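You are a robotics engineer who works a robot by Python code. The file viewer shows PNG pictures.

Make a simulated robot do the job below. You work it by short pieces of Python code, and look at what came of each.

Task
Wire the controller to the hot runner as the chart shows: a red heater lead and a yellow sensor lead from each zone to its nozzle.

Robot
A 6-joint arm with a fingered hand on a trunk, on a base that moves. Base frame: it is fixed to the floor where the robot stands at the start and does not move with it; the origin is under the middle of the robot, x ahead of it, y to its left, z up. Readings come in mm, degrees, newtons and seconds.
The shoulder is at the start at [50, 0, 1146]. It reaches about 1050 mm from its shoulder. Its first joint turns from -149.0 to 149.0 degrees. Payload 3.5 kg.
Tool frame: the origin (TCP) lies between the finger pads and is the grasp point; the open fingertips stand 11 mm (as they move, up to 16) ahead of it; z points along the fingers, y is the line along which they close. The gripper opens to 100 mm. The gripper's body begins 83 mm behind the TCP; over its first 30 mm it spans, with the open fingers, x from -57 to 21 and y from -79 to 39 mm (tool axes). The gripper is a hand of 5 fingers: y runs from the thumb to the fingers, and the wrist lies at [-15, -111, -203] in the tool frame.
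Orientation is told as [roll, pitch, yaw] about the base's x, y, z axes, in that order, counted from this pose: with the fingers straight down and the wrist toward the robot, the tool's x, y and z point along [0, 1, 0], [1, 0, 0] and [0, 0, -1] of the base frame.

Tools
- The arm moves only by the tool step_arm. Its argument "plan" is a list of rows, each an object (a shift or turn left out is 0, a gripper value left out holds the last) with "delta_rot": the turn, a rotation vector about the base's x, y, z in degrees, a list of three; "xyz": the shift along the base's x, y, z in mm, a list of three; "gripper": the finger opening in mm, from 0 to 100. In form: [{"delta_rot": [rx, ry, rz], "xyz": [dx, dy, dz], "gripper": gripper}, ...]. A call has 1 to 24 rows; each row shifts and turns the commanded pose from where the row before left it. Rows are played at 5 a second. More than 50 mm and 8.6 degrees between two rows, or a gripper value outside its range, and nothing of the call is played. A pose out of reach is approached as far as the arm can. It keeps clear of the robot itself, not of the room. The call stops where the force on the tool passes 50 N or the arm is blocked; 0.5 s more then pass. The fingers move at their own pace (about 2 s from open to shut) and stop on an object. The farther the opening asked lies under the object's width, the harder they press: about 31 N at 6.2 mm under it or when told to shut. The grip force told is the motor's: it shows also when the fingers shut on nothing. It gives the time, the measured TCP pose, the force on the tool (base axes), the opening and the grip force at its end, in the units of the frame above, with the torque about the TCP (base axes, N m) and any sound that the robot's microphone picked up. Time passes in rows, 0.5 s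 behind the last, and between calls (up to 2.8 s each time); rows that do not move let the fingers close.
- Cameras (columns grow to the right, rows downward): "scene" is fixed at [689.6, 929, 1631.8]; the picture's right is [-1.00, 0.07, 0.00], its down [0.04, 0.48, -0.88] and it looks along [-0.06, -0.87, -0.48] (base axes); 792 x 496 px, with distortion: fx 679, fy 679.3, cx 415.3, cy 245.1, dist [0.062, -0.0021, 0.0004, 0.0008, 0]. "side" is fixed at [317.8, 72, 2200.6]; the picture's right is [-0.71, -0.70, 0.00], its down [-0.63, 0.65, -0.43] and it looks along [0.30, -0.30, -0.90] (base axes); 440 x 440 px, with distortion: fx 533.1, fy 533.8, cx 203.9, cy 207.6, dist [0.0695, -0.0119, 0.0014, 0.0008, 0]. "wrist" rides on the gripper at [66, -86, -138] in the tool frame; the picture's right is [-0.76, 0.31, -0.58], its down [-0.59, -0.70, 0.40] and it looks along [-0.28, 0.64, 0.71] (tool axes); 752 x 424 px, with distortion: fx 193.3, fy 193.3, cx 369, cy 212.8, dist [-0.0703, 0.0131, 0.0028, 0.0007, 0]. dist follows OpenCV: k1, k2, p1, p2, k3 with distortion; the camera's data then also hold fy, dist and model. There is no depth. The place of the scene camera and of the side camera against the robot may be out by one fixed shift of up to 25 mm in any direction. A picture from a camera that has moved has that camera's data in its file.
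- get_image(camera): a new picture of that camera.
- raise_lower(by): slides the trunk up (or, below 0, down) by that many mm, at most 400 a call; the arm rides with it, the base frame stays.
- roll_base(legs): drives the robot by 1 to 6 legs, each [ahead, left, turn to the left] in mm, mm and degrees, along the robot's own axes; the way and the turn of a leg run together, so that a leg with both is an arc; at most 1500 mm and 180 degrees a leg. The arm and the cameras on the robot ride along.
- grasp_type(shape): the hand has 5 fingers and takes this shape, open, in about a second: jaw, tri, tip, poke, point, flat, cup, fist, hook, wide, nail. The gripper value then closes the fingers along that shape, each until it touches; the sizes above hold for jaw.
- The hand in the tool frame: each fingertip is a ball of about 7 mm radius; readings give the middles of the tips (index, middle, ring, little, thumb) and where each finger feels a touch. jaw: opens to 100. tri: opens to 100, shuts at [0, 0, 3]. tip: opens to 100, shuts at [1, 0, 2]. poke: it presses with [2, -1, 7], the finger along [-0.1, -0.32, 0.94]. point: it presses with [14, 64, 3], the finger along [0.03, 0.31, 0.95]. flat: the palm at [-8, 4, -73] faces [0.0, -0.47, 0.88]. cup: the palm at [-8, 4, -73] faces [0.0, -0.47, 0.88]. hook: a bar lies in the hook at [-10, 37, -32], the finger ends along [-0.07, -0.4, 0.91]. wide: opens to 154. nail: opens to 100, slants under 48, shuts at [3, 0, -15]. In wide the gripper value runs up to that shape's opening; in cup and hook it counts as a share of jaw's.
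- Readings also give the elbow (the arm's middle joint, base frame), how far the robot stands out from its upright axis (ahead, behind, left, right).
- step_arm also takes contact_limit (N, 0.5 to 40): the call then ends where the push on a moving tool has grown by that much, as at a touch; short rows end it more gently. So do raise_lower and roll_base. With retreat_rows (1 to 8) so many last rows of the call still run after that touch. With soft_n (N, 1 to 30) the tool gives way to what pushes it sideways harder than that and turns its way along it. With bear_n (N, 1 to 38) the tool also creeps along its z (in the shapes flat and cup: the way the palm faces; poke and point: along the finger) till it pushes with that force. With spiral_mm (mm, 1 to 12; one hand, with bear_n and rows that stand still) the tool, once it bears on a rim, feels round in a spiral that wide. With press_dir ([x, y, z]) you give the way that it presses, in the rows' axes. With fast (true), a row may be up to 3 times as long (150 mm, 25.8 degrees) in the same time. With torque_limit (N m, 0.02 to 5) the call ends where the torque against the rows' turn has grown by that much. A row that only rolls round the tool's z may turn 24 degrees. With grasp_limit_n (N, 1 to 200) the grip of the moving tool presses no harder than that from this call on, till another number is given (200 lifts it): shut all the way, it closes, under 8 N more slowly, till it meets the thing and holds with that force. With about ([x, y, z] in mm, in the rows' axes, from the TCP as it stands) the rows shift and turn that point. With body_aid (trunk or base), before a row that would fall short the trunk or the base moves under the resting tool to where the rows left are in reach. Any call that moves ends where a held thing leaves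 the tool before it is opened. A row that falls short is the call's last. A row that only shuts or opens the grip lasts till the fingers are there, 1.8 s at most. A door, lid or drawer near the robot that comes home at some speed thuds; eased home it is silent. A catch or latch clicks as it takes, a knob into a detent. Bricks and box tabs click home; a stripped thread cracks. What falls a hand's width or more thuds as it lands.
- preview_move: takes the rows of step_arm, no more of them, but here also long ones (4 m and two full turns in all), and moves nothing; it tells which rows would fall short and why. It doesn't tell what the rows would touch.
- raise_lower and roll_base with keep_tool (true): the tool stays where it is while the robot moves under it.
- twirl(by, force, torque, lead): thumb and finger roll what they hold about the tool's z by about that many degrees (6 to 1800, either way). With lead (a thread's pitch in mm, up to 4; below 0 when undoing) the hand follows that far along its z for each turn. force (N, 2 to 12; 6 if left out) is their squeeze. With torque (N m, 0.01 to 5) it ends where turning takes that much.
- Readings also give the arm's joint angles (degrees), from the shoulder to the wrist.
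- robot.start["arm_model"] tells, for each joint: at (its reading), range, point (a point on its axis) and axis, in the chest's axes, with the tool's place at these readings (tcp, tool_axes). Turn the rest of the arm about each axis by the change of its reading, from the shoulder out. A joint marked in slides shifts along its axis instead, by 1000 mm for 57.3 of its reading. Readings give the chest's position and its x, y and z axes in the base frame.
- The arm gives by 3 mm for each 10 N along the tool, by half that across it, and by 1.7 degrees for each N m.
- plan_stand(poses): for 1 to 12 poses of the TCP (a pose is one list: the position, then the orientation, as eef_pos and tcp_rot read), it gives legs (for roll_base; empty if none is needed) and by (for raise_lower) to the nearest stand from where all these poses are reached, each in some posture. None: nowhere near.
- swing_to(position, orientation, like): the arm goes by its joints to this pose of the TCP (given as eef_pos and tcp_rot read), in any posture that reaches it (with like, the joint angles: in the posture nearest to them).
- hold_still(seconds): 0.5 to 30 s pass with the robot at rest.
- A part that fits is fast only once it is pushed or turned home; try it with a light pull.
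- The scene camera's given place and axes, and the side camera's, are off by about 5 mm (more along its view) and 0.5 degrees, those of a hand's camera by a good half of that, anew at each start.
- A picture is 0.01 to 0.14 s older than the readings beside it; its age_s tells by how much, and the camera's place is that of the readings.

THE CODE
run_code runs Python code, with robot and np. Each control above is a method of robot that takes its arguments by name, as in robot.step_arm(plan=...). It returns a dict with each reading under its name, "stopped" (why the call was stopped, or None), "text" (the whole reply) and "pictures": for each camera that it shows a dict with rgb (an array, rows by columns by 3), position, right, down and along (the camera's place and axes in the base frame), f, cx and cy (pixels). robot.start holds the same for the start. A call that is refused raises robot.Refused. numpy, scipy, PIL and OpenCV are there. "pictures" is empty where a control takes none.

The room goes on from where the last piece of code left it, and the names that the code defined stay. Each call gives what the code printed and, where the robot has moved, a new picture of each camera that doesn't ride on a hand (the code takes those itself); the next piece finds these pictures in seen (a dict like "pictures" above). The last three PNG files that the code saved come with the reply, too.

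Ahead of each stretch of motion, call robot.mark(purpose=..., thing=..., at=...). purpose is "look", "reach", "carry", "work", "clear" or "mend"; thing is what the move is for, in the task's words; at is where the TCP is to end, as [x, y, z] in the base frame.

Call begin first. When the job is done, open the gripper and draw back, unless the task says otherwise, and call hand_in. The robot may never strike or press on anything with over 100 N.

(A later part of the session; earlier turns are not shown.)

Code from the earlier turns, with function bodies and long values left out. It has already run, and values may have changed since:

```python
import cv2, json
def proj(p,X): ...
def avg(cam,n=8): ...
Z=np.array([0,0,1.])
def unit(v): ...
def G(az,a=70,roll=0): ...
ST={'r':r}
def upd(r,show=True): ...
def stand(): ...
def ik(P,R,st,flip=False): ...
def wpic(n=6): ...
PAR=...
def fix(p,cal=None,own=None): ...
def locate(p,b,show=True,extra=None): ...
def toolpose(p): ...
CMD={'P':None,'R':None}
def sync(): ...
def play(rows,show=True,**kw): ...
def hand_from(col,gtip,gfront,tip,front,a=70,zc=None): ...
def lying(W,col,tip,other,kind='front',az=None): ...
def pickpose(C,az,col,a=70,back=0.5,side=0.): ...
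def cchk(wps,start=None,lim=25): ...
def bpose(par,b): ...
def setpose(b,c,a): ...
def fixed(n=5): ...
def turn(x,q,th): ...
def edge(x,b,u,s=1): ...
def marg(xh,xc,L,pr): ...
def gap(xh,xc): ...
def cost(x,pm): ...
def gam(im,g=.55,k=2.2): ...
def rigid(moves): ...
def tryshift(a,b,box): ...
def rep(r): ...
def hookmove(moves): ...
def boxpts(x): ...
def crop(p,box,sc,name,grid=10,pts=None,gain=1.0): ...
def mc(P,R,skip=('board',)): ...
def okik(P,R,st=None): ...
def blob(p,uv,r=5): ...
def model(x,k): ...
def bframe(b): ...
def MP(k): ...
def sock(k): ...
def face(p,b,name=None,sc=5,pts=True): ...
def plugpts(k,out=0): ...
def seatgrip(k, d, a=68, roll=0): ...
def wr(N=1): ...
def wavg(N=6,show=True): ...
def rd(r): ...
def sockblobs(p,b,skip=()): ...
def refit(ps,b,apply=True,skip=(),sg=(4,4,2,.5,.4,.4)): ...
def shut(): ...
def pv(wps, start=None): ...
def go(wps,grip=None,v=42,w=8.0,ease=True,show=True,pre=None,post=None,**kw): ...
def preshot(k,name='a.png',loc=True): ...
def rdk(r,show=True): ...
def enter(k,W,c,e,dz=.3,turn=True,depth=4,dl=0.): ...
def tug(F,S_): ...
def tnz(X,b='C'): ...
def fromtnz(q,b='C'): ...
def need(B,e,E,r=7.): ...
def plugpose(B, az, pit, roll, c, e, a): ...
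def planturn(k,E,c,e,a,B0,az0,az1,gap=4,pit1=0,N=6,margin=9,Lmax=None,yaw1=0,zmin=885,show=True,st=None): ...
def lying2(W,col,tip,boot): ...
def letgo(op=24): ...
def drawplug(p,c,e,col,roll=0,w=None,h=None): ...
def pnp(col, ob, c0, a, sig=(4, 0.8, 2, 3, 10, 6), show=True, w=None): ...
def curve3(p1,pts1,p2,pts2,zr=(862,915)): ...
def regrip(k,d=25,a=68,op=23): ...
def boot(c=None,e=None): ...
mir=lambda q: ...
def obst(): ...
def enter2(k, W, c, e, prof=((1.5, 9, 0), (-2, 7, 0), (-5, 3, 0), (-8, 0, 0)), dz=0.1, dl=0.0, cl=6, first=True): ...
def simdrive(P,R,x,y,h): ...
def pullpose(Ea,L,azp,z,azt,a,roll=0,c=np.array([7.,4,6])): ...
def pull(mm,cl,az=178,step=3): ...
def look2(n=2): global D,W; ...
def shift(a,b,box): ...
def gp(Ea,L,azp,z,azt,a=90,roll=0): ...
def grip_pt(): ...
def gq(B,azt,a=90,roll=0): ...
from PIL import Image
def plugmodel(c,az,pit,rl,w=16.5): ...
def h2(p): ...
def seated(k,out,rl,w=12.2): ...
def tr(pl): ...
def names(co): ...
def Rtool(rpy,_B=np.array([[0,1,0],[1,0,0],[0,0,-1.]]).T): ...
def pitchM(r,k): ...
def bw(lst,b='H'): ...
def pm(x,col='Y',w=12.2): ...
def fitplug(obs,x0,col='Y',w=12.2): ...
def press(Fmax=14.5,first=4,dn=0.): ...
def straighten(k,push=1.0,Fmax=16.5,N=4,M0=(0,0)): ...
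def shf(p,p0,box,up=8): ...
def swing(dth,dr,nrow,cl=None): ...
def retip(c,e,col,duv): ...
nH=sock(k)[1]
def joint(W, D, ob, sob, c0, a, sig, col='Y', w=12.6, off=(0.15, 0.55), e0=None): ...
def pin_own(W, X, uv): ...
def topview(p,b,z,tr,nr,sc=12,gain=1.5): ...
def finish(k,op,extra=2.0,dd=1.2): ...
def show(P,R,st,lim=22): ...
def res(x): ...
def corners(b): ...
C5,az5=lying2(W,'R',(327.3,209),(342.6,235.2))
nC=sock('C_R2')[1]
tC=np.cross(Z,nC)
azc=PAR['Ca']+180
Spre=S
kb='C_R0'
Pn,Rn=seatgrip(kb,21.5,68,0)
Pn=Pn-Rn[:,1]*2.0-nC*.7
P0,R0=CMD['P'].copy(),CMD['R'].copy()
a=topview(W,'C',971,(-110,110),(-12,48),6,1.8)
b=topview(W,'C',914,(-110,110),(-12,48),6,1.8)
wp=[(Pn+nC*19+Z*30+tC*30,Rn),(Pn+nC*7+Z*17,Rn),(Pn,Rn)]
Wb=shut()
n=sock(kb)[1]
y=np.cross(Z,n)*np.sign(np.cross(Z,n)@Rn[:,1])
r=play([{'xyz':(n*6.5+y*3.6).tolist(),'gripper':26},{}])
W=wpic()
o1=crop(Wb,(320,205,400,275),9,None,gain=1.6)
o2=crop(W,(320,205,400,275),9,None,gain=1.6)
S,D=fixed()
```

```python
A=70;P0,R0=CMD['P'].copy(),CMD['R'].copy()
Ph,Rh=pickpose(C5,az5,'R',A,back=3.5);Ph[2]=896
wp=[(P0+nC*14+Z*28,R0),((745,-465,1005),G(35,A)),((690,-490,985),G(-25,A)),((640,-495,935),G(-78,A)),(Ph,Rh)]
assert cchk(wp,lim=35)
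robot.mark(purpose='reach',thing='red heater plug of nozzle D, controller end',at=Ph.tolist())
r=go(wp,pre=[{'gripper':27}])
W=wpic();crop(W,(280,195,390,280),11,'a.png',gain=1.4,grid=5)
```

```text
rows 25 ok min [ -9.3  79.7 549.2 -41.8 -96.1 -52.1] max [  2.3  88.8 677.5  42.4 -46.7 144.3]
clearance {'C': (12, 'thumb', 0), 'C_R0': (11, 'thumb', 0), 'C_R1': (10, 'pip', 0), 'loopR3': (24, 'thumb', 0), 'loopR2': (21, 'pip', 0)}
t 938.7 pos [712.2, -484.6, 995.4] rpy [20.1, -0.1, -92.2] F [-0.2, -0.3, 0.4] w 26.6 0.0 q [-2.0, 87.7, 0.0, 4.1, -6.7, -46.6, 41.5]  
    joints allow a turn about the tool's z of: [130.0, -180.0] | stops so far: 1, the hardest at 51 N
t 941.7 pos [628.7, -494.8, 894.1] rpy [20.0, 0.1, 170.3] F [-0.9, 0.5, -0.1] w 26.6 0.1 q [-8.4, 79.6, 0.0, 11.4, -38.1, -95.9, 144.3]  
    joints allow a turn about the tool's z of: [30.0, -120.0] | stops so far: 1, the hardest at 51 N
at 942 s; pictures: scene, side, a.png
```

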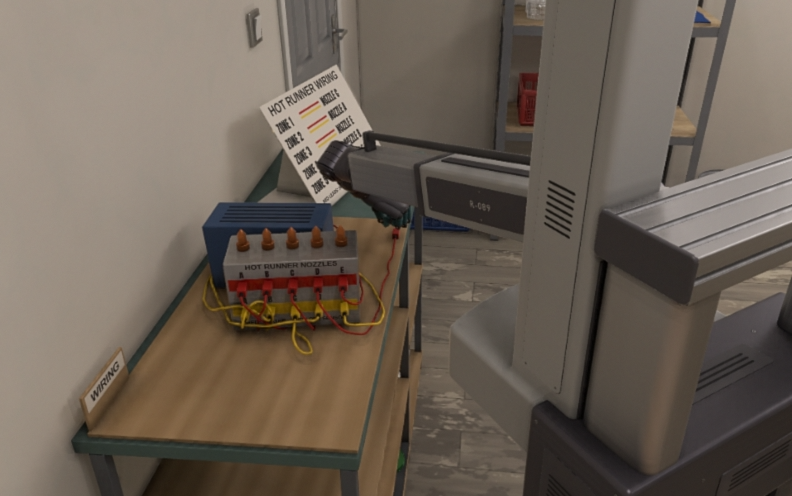

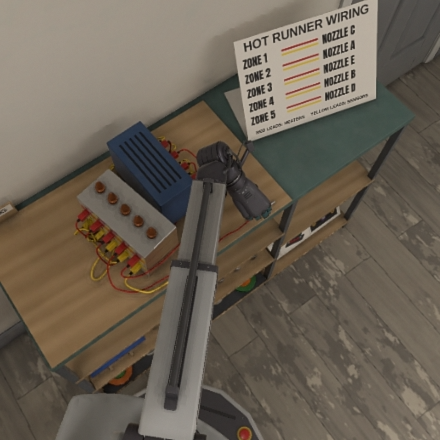

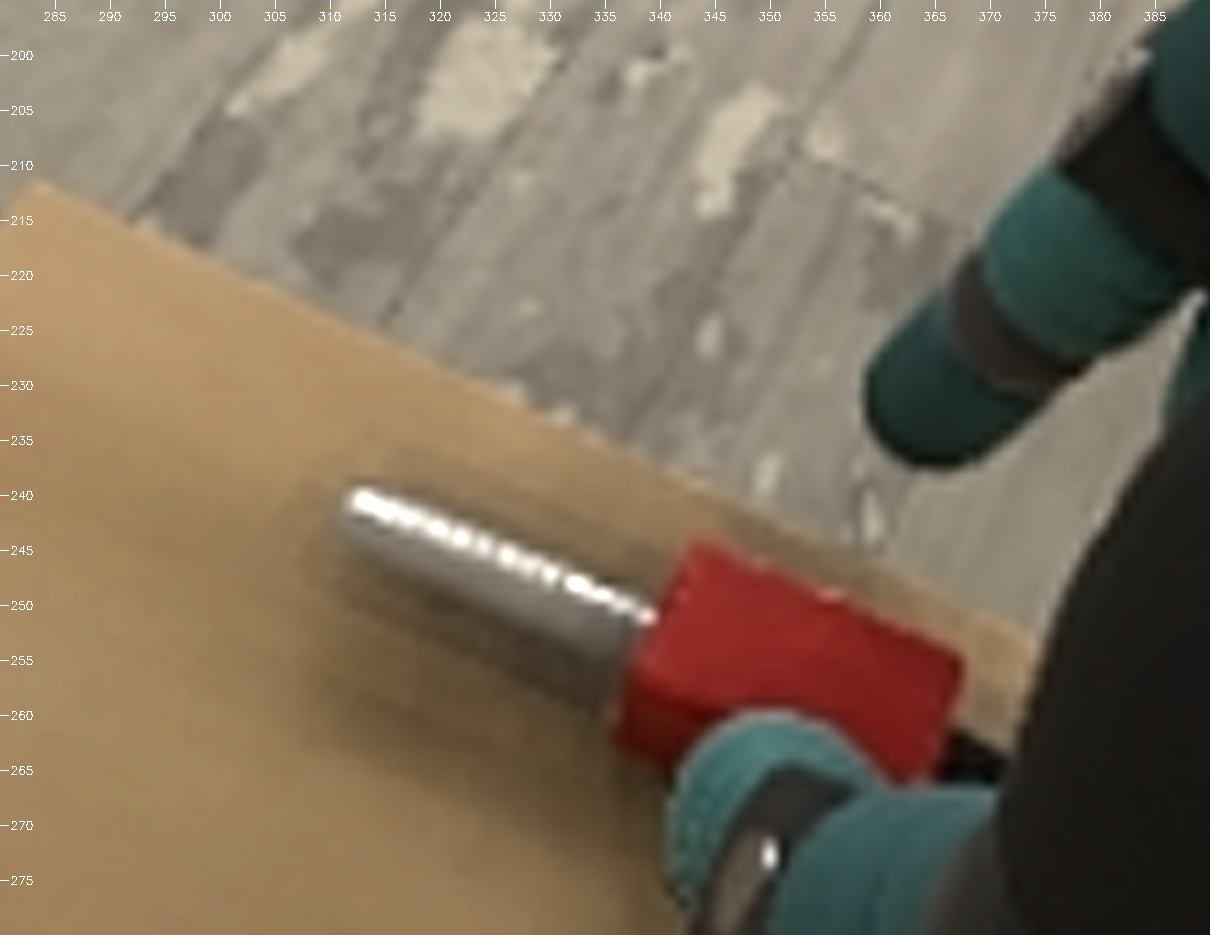

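```python
C,az=lying(W,'R',(310.7,240.8),(339,253.0))
Pk,Rk=pickpose(C,az,'R',A,back=3.5,side=1.8);Pk[2]=872.4
go([(Pk+Z*9,Rk),(Pk,Rk)],v=9,ease=False)
W=shut();crop(W,(298,205,378,260),14,'a.png',gain=1.5,grid=5)
```

```text
plug [ 628.5 -498.2  868.5] az -98.2 len 30.4
t 942.6 pos [631.4, -494.0, 872.2] rpy [20.2, 0.0, 171.7] F [0.6, 0.6, 0.8] w 26.6 0.1 q [-8.6, 77.6, 0.0, 11.5, -38.3, -93.7, 144.6]  
    joints allow a turn about the tool's z of: [30.0, -110.0] | stops so far: 1, the hardest at 51 N
t 944.1 pos [631.3, -493.9, 872.4] rpy [20.0, 0.0, 171.6] F [-0.1, 0.1, 0.6] w 17.9 31.0 q [-8.6, 77.7, 0.0, 11.5, -38.3, -93.7, 144.6]  
    mean force: [-0.04, 0.16, 0.08] | touch: [[-0.1, 11.8, 2.8], -, -, -, [1.4, -4.0, 2.3]] | joints allow a turn about the tool's z of: [30.0, -110.0] | stops so far: 1, the hardest at 51 N
[[-0.4, 16.3, 3.2], [-9.7, -11.8, -32.5], [-23.6, -17.3, -41.3], [-33.1, -15.5, -50.2], [1.6, -10.9, 2.5]]
at 944 s; pictures: scene, side, a.png
```

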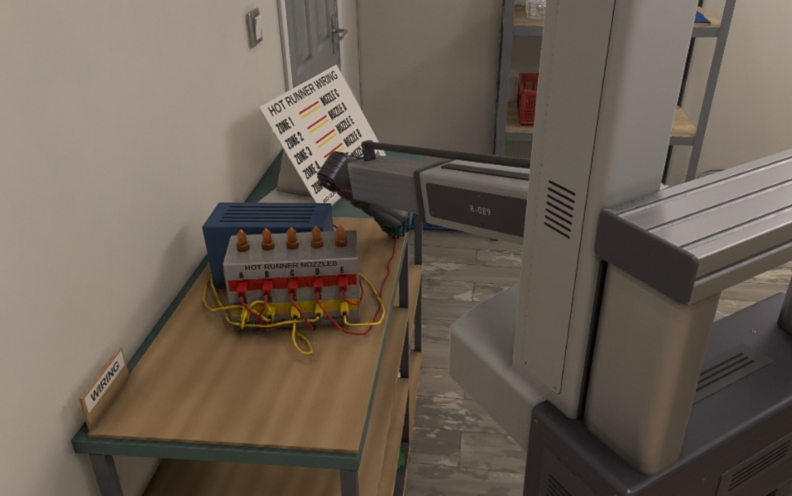

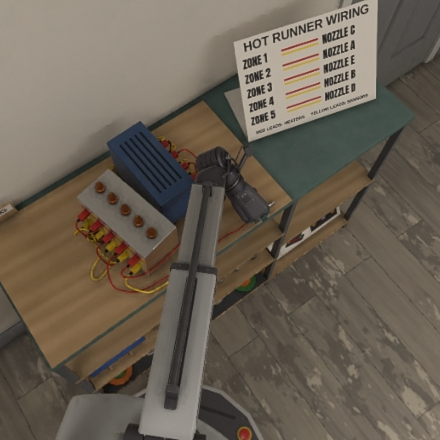

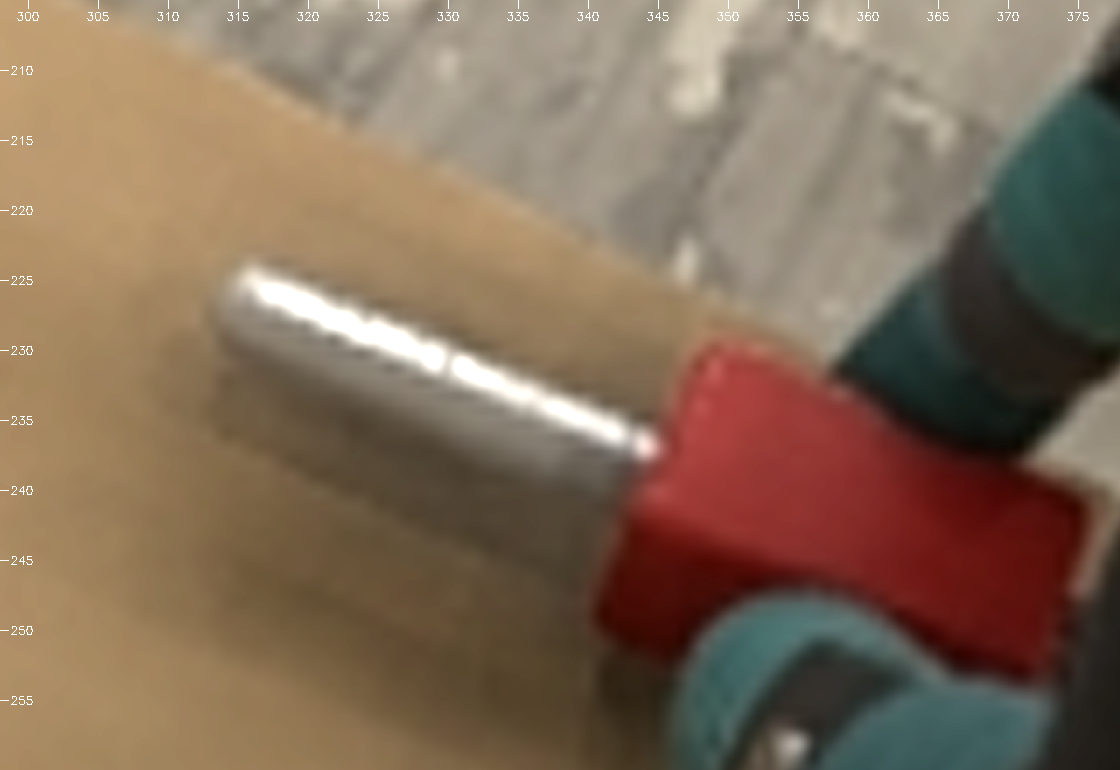

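```python
GT=(313.5,226.0);GF=(344.7,238.7)
HC,HE=hand_from('R',GT,GF,GT,GF,A)
c2,e2,rl2=pnp('R',{0:(349,228.5),2:(343.7,241.3),3:(340,249.5),4:(376.5,240.8),6:(372.7,253.8),8:GT},HC,A)
HC=.65*HC+.35*c2;HE=unit(.65*HE+.35*e2);print(HC,HE,boot())
k='C_R4';X,n=sock(k);BD=MP('H_R3')+nH*36.5
lstB=[((638,-458,950),-94,0,0),((648,-440,1100),-78,0,0),((680,-400,1255),-45,0,0),((765,-350,1340),-3,0,0),((860,-345,1330),33,0,0),((925,-420,1215),62,0,0),((955,-478,1065),78,0,0),(X+n*74,azc,0,0)]
wpB=[plugpose(np.array(b_,float),a_,p_,r_,HC,HE,A)[:2] for b_,a_,p_,r_ in lstB]
for (b_,a_,p_,r_),(P,R) in zip(lstB,wpB): print(np.round(b_),a_,'dist %.0f'%np.linalg.norm(np.array(b_)-BD),*show(P,R,stand(),40),ik(P,R,stand()).round())
cchk(wpB,lim=40);print(pv(wpB))
```

```text
c0 [0.4 4.8 4.5] len 30.6 finger mid y 2.7
fwd,lat,up,yaw,pitch [-0.2 -0.2  0.  -2.7 -0.1] res [ 0.3 -0.  -0.4  0. ] c [0.8 3.8 3.1] tip [42.1  1.8 18.1]
fwd,lat,up,yaw,pitch,roll [ 0.2  0.2 -2.  -2.   1.1  4.7] sd [0.2 0.6 1.  1.  1.7 2.5] res [ 0.1 -1.  -0.9  0.2 -1.3  1.4  0.9 -1.1  0.5  0.7  0.4 -0.2] c [0.3 4.  5. ] tip [41.9  2.5 19.2]
[0.6 3.9 3.7] [ 0.9 -0.   0.3] [ 629.5 -472.8  869. ]
[ 638 -458  950] -94 dist 376 {} [658. -99. 140.] [-10.  84. 658. -39. -99. 140.]
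[ 648 -440 1100] -78 dist 381 {} [ 618. -101.  120.] [ -13.   98.  618.  -42. -101.  120.]
[ 680 -400 1255] -45 dist 423 {} [583. -95.  88.] [-16. 114. 583. -38. -95.  88.]
[ 765 -350 1340] -3 dist 446 {} [589. -86.  54.] [-19. 124. 589. -18. -86.  54.]
[ 860 -345 1330] 33 dist 441 {} [632. -79.  23.] [-18. 120. 632.   6. -79.  23.]
[ 925 -420 1215] 62 dist 422 {} [709. -76. -12.] [-12. 106. 709.  28. -76. -12.]
[ 955 -478 1065] 78 dist 417 {} [776. -75. -35.] [-10.  94. 776.  37. -75. -35.]
[ 965. -480.  961.] 82.18973766229453 dist 410 {'C_R3': (8, 'thumb'), 'loopR1': (17, 'thumb')} [793. -71. -44.] [-10.  86. 793.  39. -71. -44.]
rows 31 ok min [ -19.2   77.7  578.8  -41.9 -100.5  -43.5] max [ -8.9 123.5 793.3  39.5 -71.5 144.6]
clearance {'C': (23, 'j6', 0), 'C_R0': (39, 'wrist', 0), 'board': (16, 'thumb', 0), 'C_R3': (8, 'thumb', 31), 'loopR1': (17, 'thumb', 31)}
(True, 'every row is in reach')
at 944 s; pictures: scene, side
```

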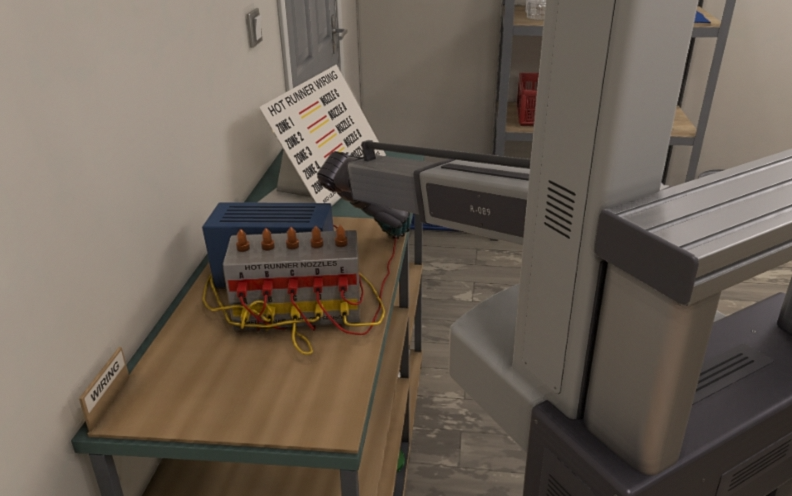

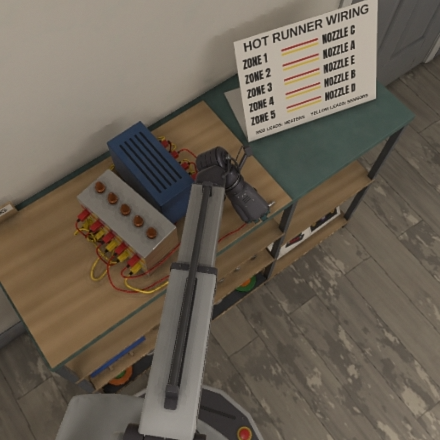

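```python
lstB[1]=((638,-415,1110),-80,0,0);lstB[2]=((655,-345,1300),-52,0,0);lstB[3]=((760,-315,1370),-8,0,0);lstB[4]=((860,-335,1340),32,0,0)
wpB=[plugpose(np.array(b_,float),a_,p_,r_,HC,HE,A)[:2] for b_,a_,p_,r_ in lstB]
assert cchk(wpB,lim=20)
robot.mark(purpose='carry',thing='red heater plug of nozzle D to zone 5',at=wpB[-1][0].tolist())
r=go(wpB[:3],v=32)
S,D=fixed(4);crop(S,(220,10,450,360),3.5,'a.png',gain=1.3);crop(D,(70,130,290,320),5,'b.png',gain=1.3)
W=wpic(4);crop(W,(298,205,378,260),8,'c.png',gain=1.5,grid=5)
```

```text
rows 34 ok min [ -23.3   77.7  563.2  -42.9 -105.3  -43.5] max [ -8.9 127.3 793.3  39.5 -71.5 144.6]
clearance {'board': (16, 'thumb', 0), 'C_R3': (8, 'thumb', 34), 'loopR1': (17, 'thumb', 34)}
t 948.2 pos [671.8, -358.5, 1303.8] rpy [19.6, -0.2, -144.4] F [-0.9, 0.8, 0.4] w 14.5 31.2 q [-19.0, 120.3, 0.0, 5.0, -41.7, -104.7, 91.0]  
    touch: [[1.1, 11.6, 3.1], -, -, -, [1.1, -4.5, 1.9]] | joints allow a turn about the tool's z of: [20.0, -50.0] | stops so far: 1, the hardest at 51 N
at 949 s; pictures: scene, side, a.png, b.png, c.png
```

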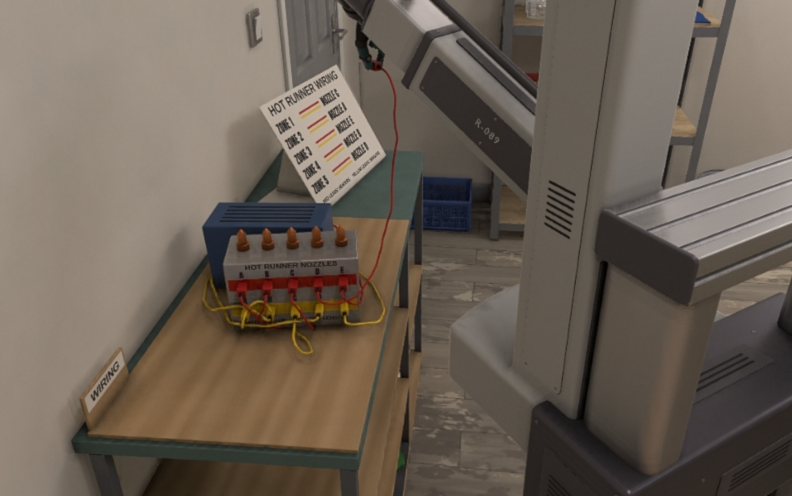

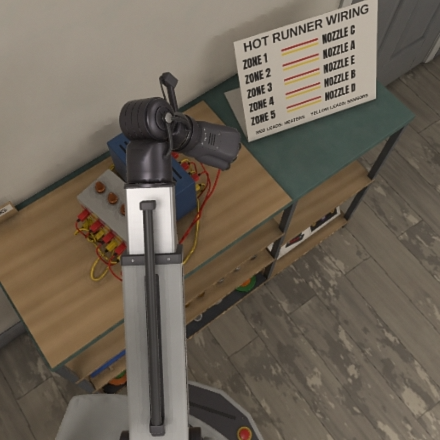

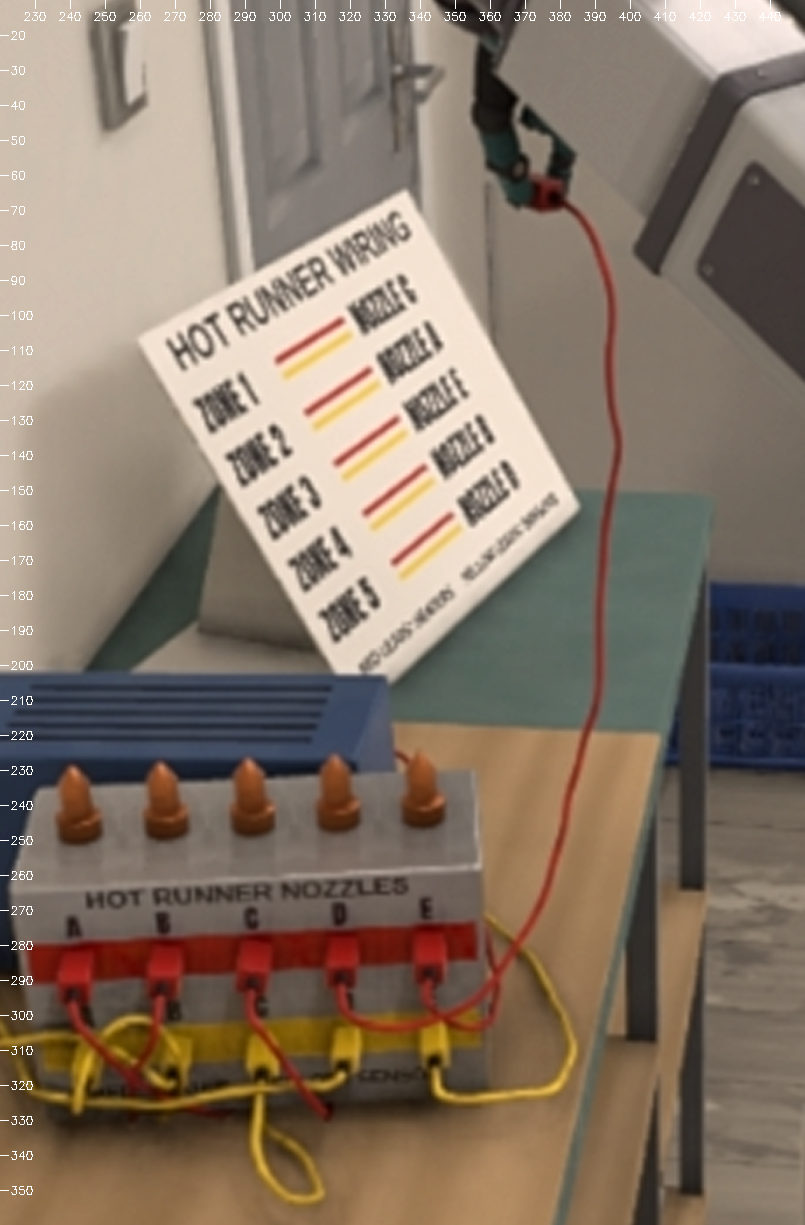

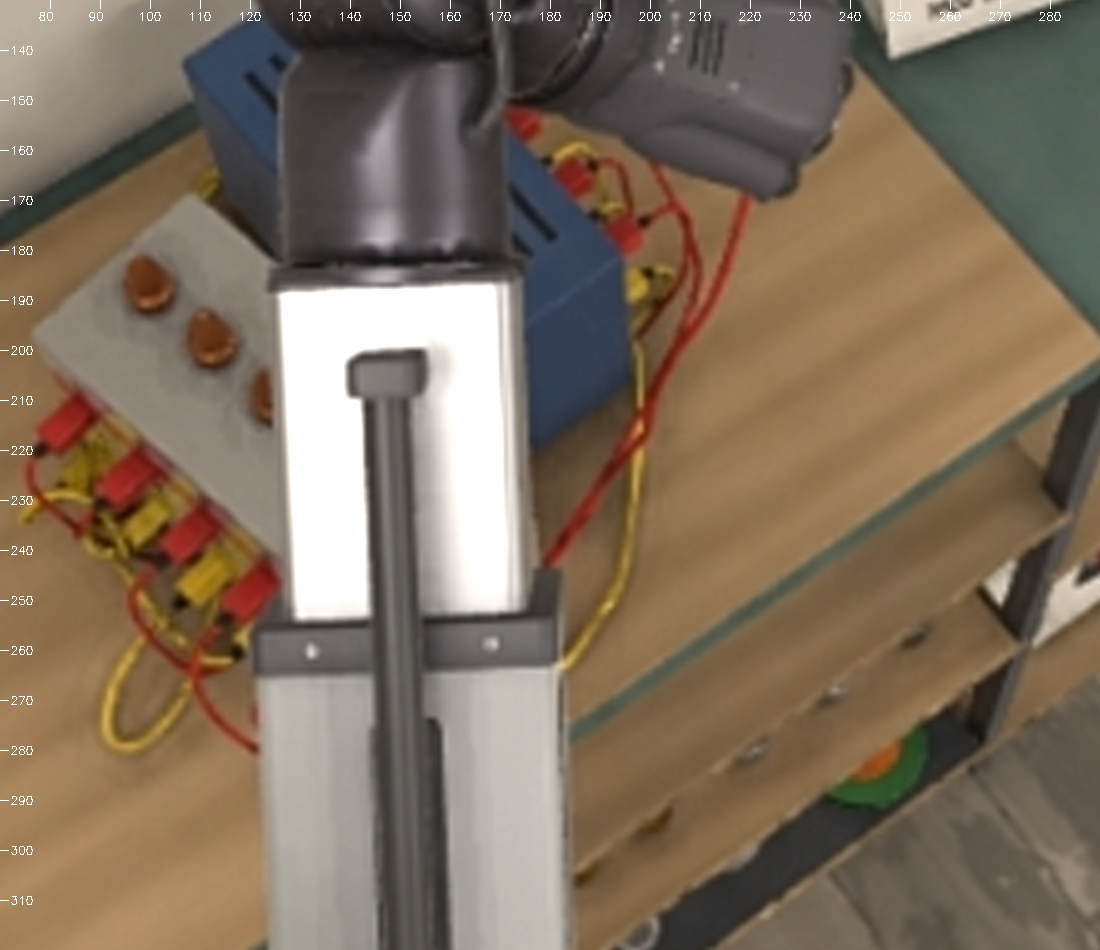

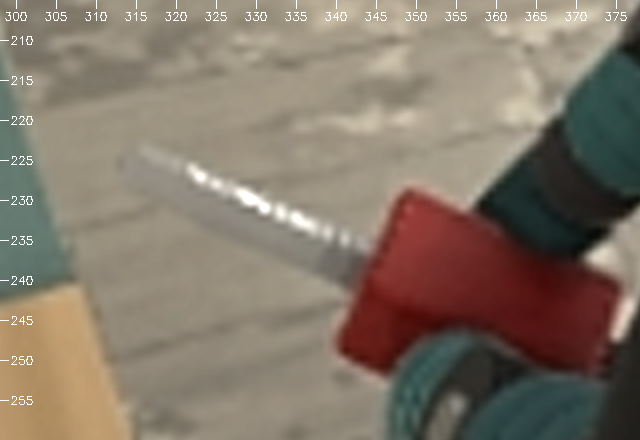

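```python
r=go(wpB[3:7],v=38)
S,D=fixed(4);crop(S,(170,60,420,350),4.5,'a.png',gain=1.3);crop(D,(60,80,260,300),5,'b.png',gain=1.3)
W=wpic(4);Image.fromarray(cv2.resize(np.clip(W['rgb']*1.3,0,255).astype(np.uint8),None,fx=2,fy=2,interpolation=cv2.INTER_CUBIC)).save('w.png')
```

```text
t 953.6 pos [955.2, -457.4, 1068.8] rpy [19.5, -0.1, -14.6] F [0.1, 0.0, 0.6] w 14.6 31.1 q [-9.5, 93.8, 0.0, 17.0, 37.1, -75.0, -35.4]  
    touch: [[0.6, 12.1, 2.8], -, -, -, [2.1, -4.3, 1.9]] | joints allow a turn about the tool's z of: [100.0, -20.0] | stops so far: 1, the hardest at 51 N
at 957 s; pictures: scene, side, a.png, b.png, w.png
```

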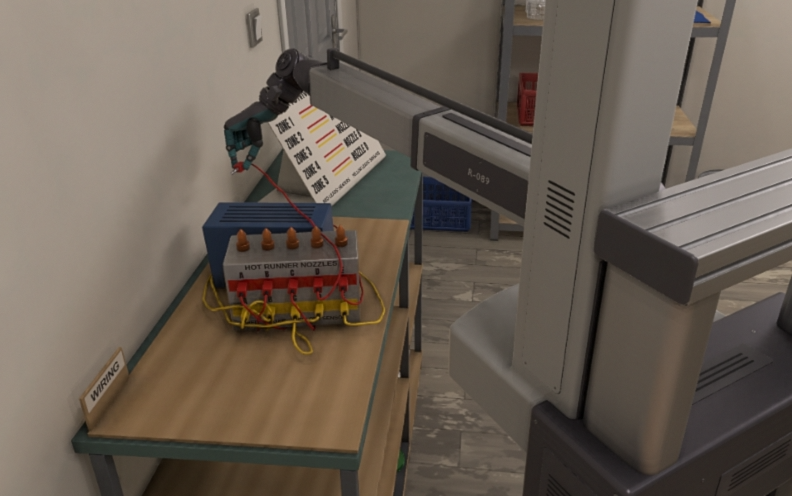

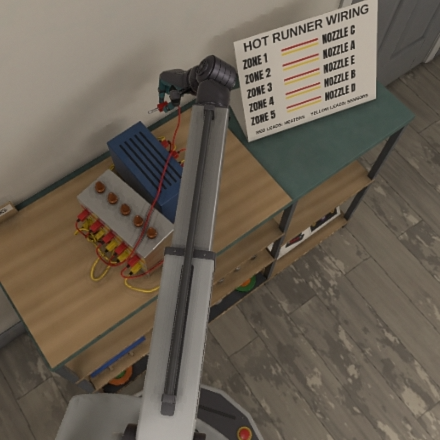

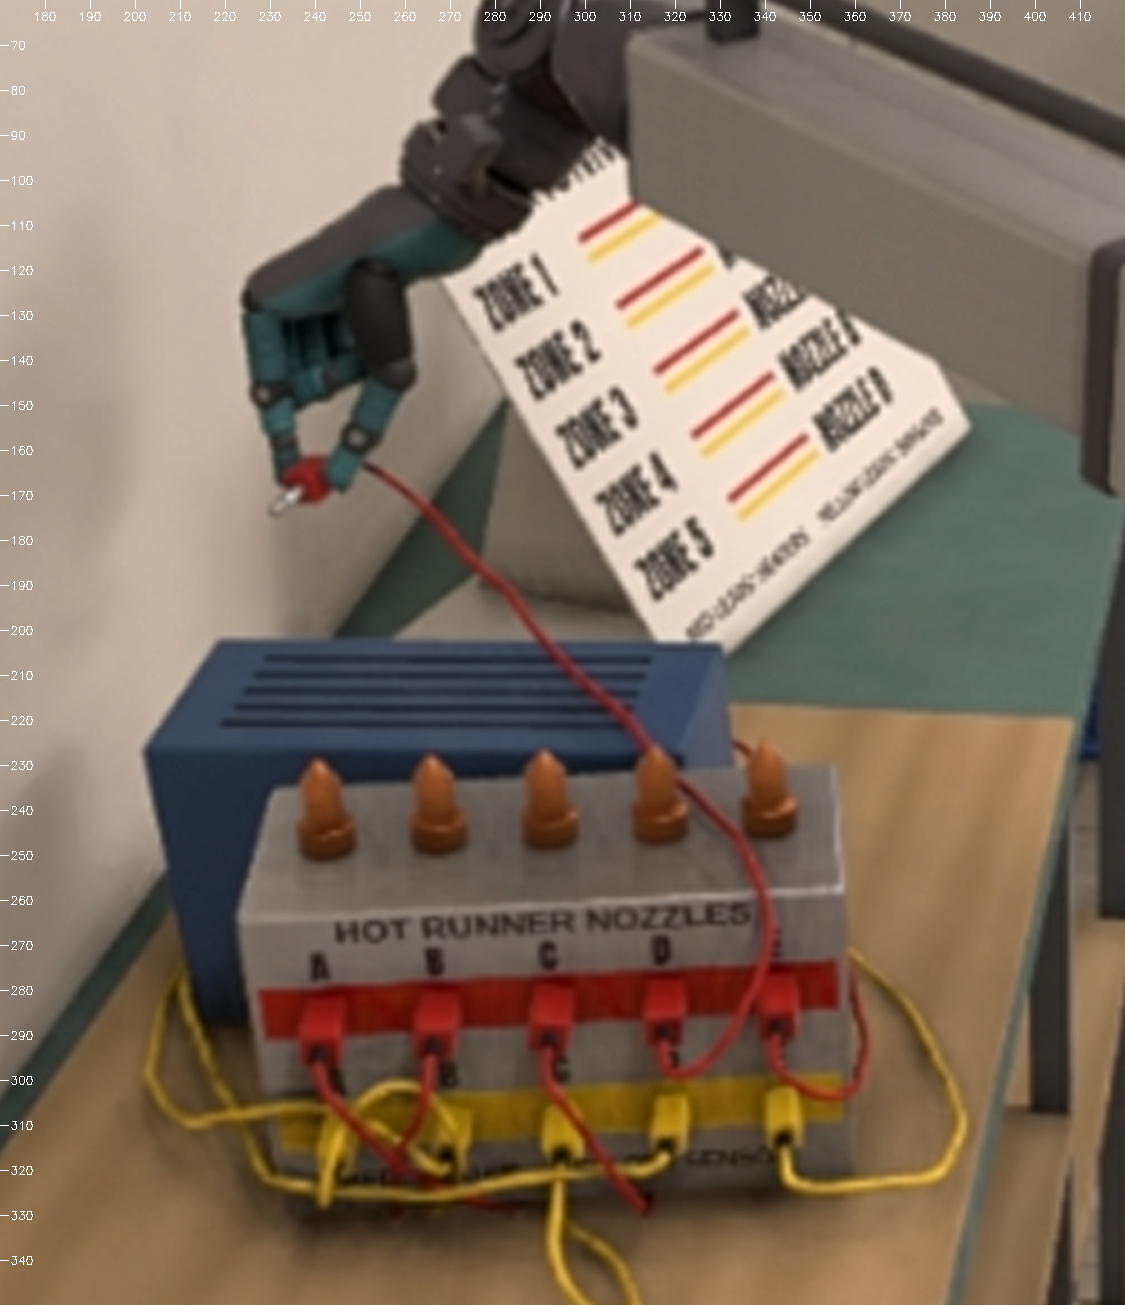

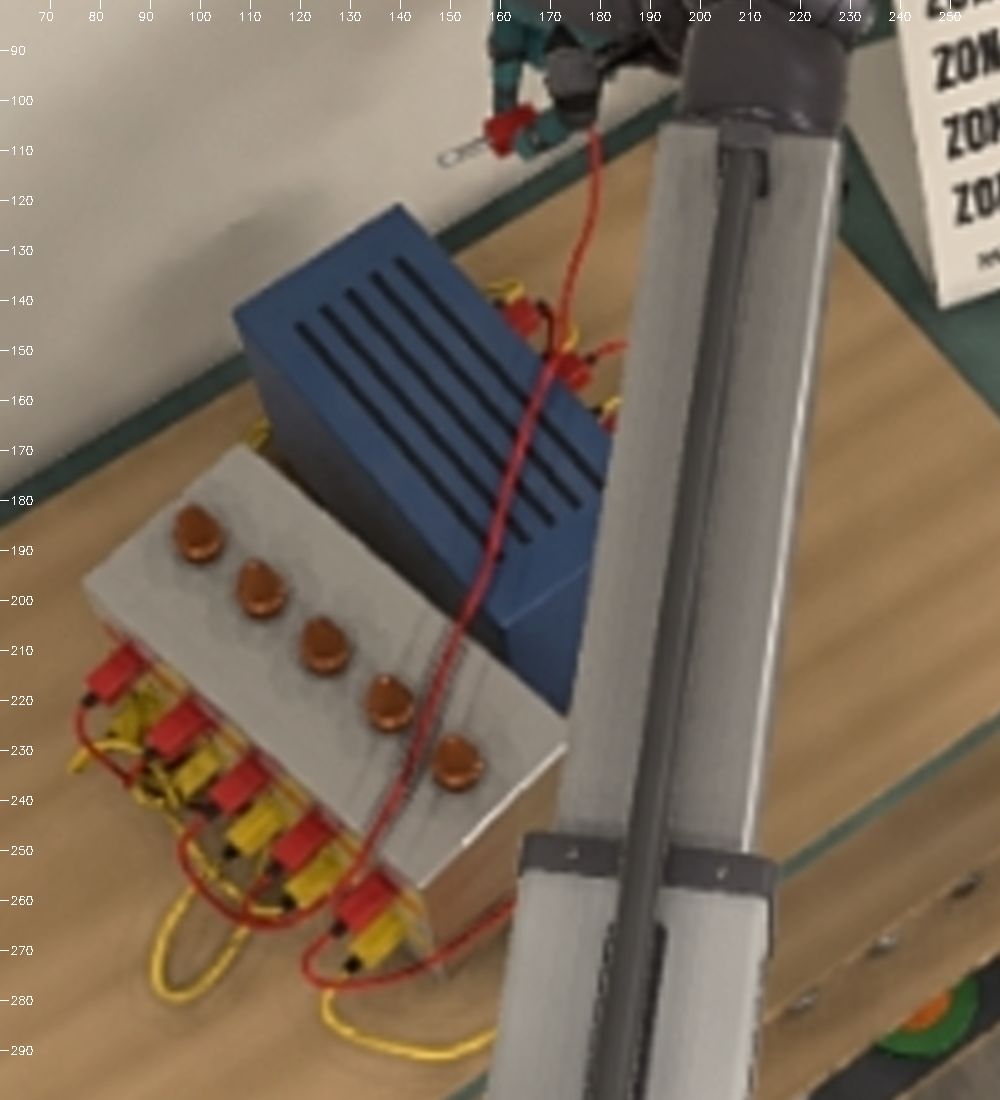

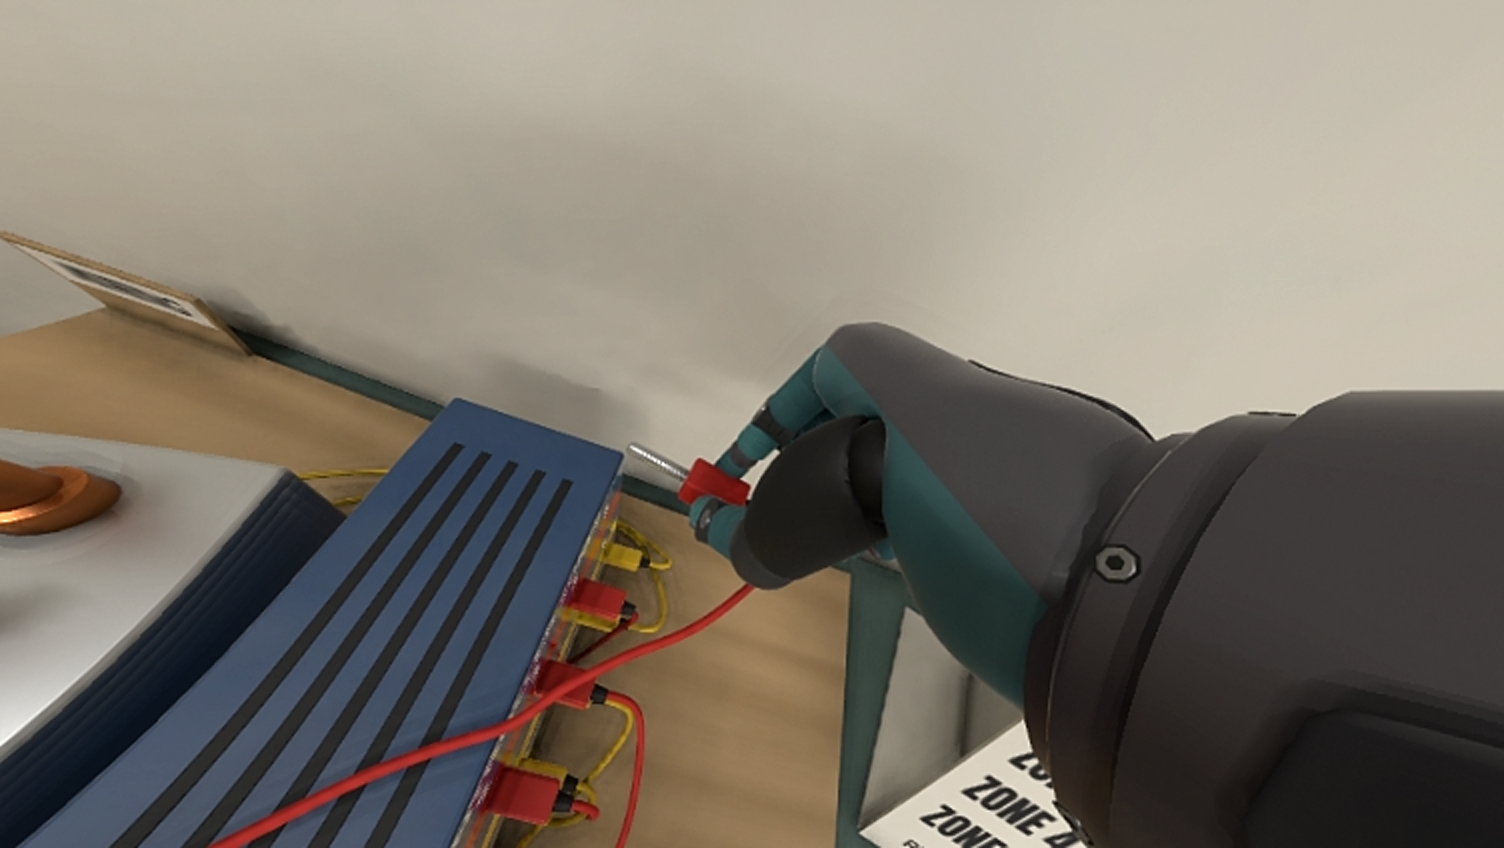

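```python
Pp,Rp,_=plugpose(X+n*72.5,azc,0,2,HC,HE,A)
r=go([(Pp,Rp)],v=25,contact_limit=5)
W=wpic(8);print(r['fingertips'])
crop(W,(290,200,380,262),13,'c.png',gain=1.7,grid=5,pts=list(proj(fix(W),X)))
face(W,'C','a.png')
pts=[MP(kk)+n*d for kk in ('C_R2','C_R3','C_Y2','C_Y3','C_Y4') for d in (28,36.5)]
crop(W,(215,190,420,400),5,'b.png',gain=1.7,pts=list(proj(fix(W),np.array(pts))))
```

```text
t 965.3 pos [963.1, -458.1, 963.9] rpy [19.5, 2.0, -10.2] F [-1.8, 1.2, 0.2] w 15.2 30.8 q [-10.1, 86.4, 0.0, 18.2, 37.7, -72.8, -42.2]  
    touch: [[0.9, 11.3, 3.5], -, -, -, [2.4, -5.0, 3.5]] | joints allow a turn about the tool's z of: [90.0, -10.0] | stops so far: 1, the hardest at 51 N
[[0.8, 13.7, 2.6], [-7.7, -15.5, -49.1], [-22.7, -19.0, -54.5], [-31.5, -17.1, -63.4], [2.8, -10.2, 2.2]]
at 965 s; pictures: scene, side, c.png, a.png, b.png
```

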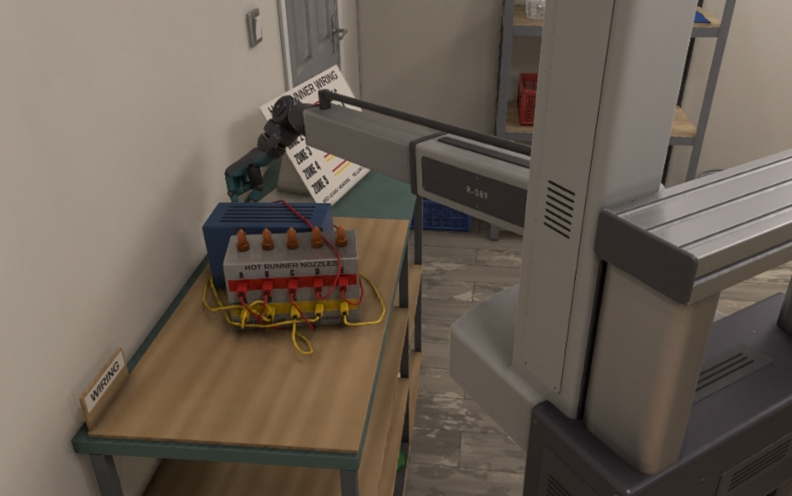

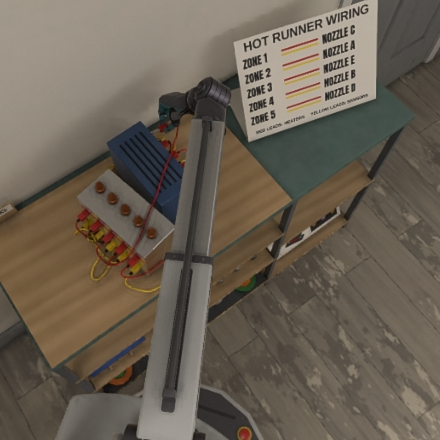

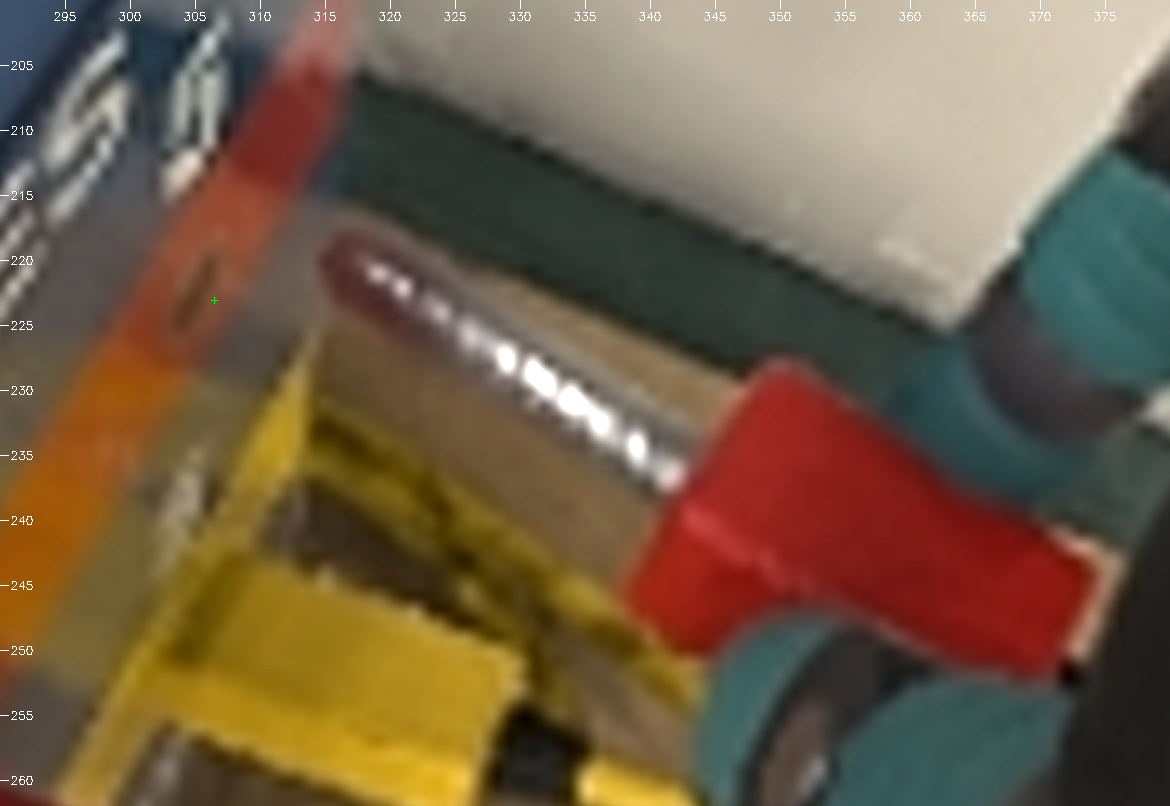

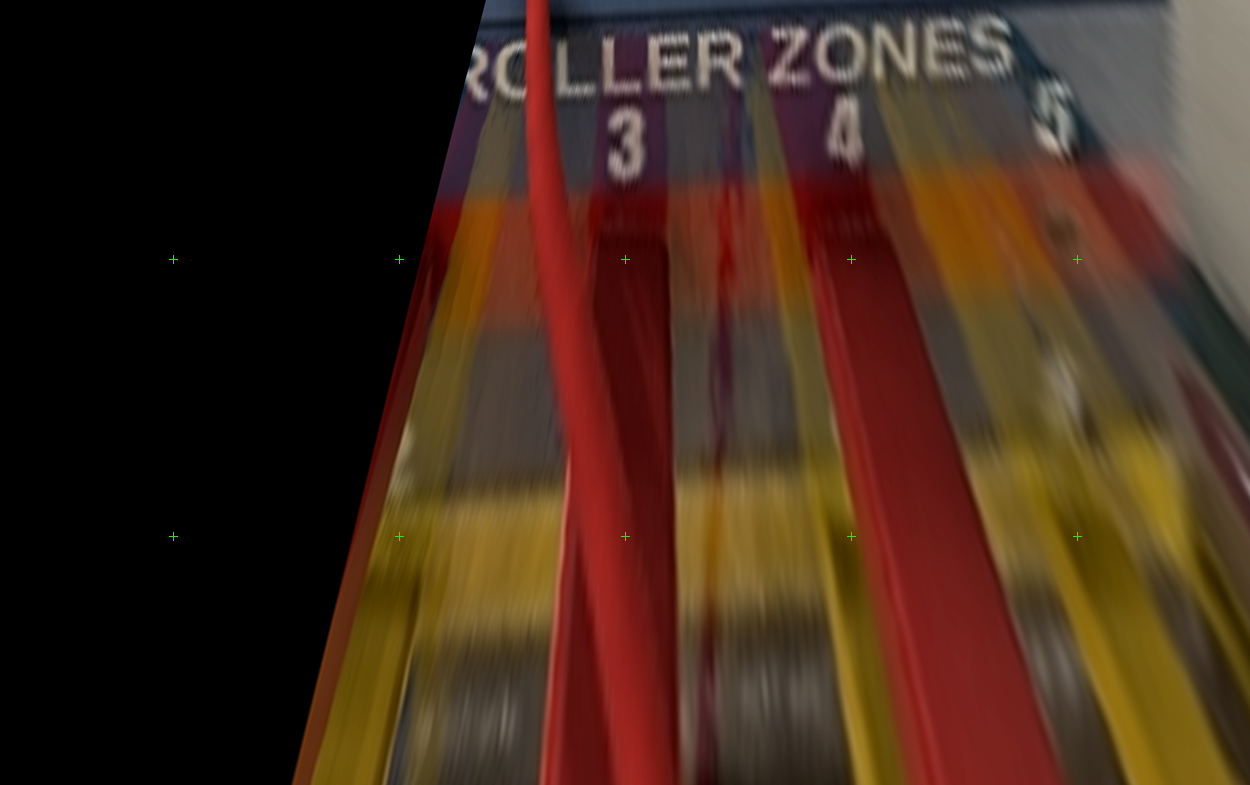

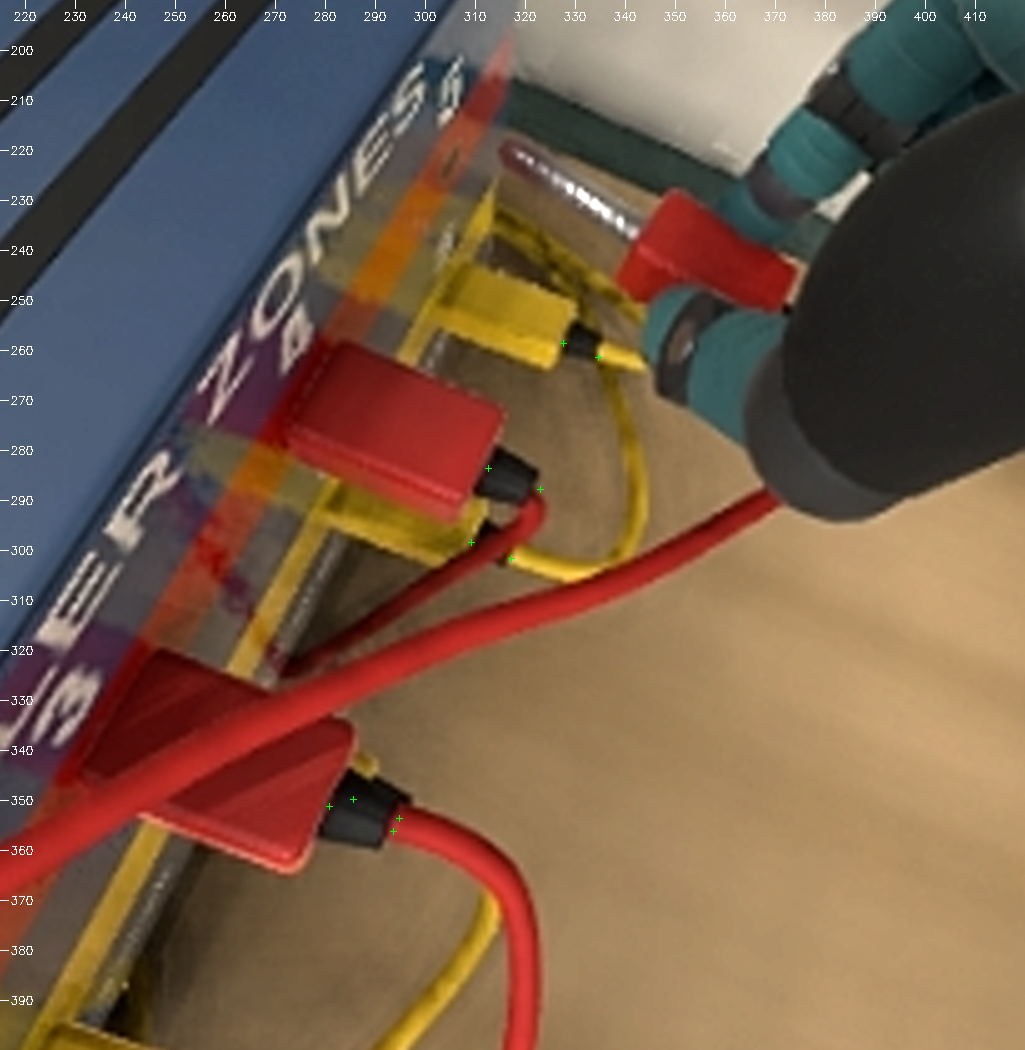

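```python
r=upd(robot.hold_still(seconds=1.0));print(r['fingertips'])
c_,a_=bpose(PAR,'C');setpose('C',c_+np.array([0,.3,0]),a_+.65);azc=PAR['Ca']+180;X,n=sock(k)
W=wpic(8)
try: locate(W,'C')
except Exception as e: print(e)
face(W,'C','a.png')
crop(W,(290,200,380,262),13,'c.png',gain=1.7,grid=5,pts=list(proj(fix(W),X)))
D=avg('side',14);D['cam']='side';P,R=toolpose(W)
pts=[P+R@(HC+HE*s) for s in (44,14,0)]+[MP(kk)+n*s for kk in ('C_R2','C_R3') for s in (28,36.5)]+[MP(k)]
crop(D,(140,112,185,157),22,'b.png',gain=1.4,grid=5,pts=list(proj(fix(D),np.array(pts))));print(proj(fix(D),np.array(pts)).round(1))
```

```text
t 966.3 pos [963.0, -458.0, 964.1] rpy [19.5, 2.0, -10.3] F [-1.5, 1.0, 0.2] w 15.2 30.9 q [-10.1, 86.4, 0.0, 18.2, 37.6, -72.7, -42.1]  
    mean force: [-0.5, 0.68, 0.08] | touch: [[0.9, 10.8, 3.1], -, -, -, [1.1, -4.9, 2.2]] | stops so far: 1, the hardest at 51 N
[[0.8, 13.7, 2.6], [-7.7, -15.5, -49.1], [-22.7, -19.0, -54.5], [-31.5, -17.1, -63.4], [1.1, -9.8, 2.4]]
own [-0.31, -0.77, -0.72, 0.29, -0.02, -0.34] corr 0.65
[[150.8 134.9]
 [159.7 129.3]
 [163.8 126.8]
 [176.3 152.8]
 [178.8 151.1]
 [166.3 141.8]
 [168.8 140.1]
 [148.2 136.3]]
at 966 s; pictures: scene, side, a.png, c.png, b.png
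```

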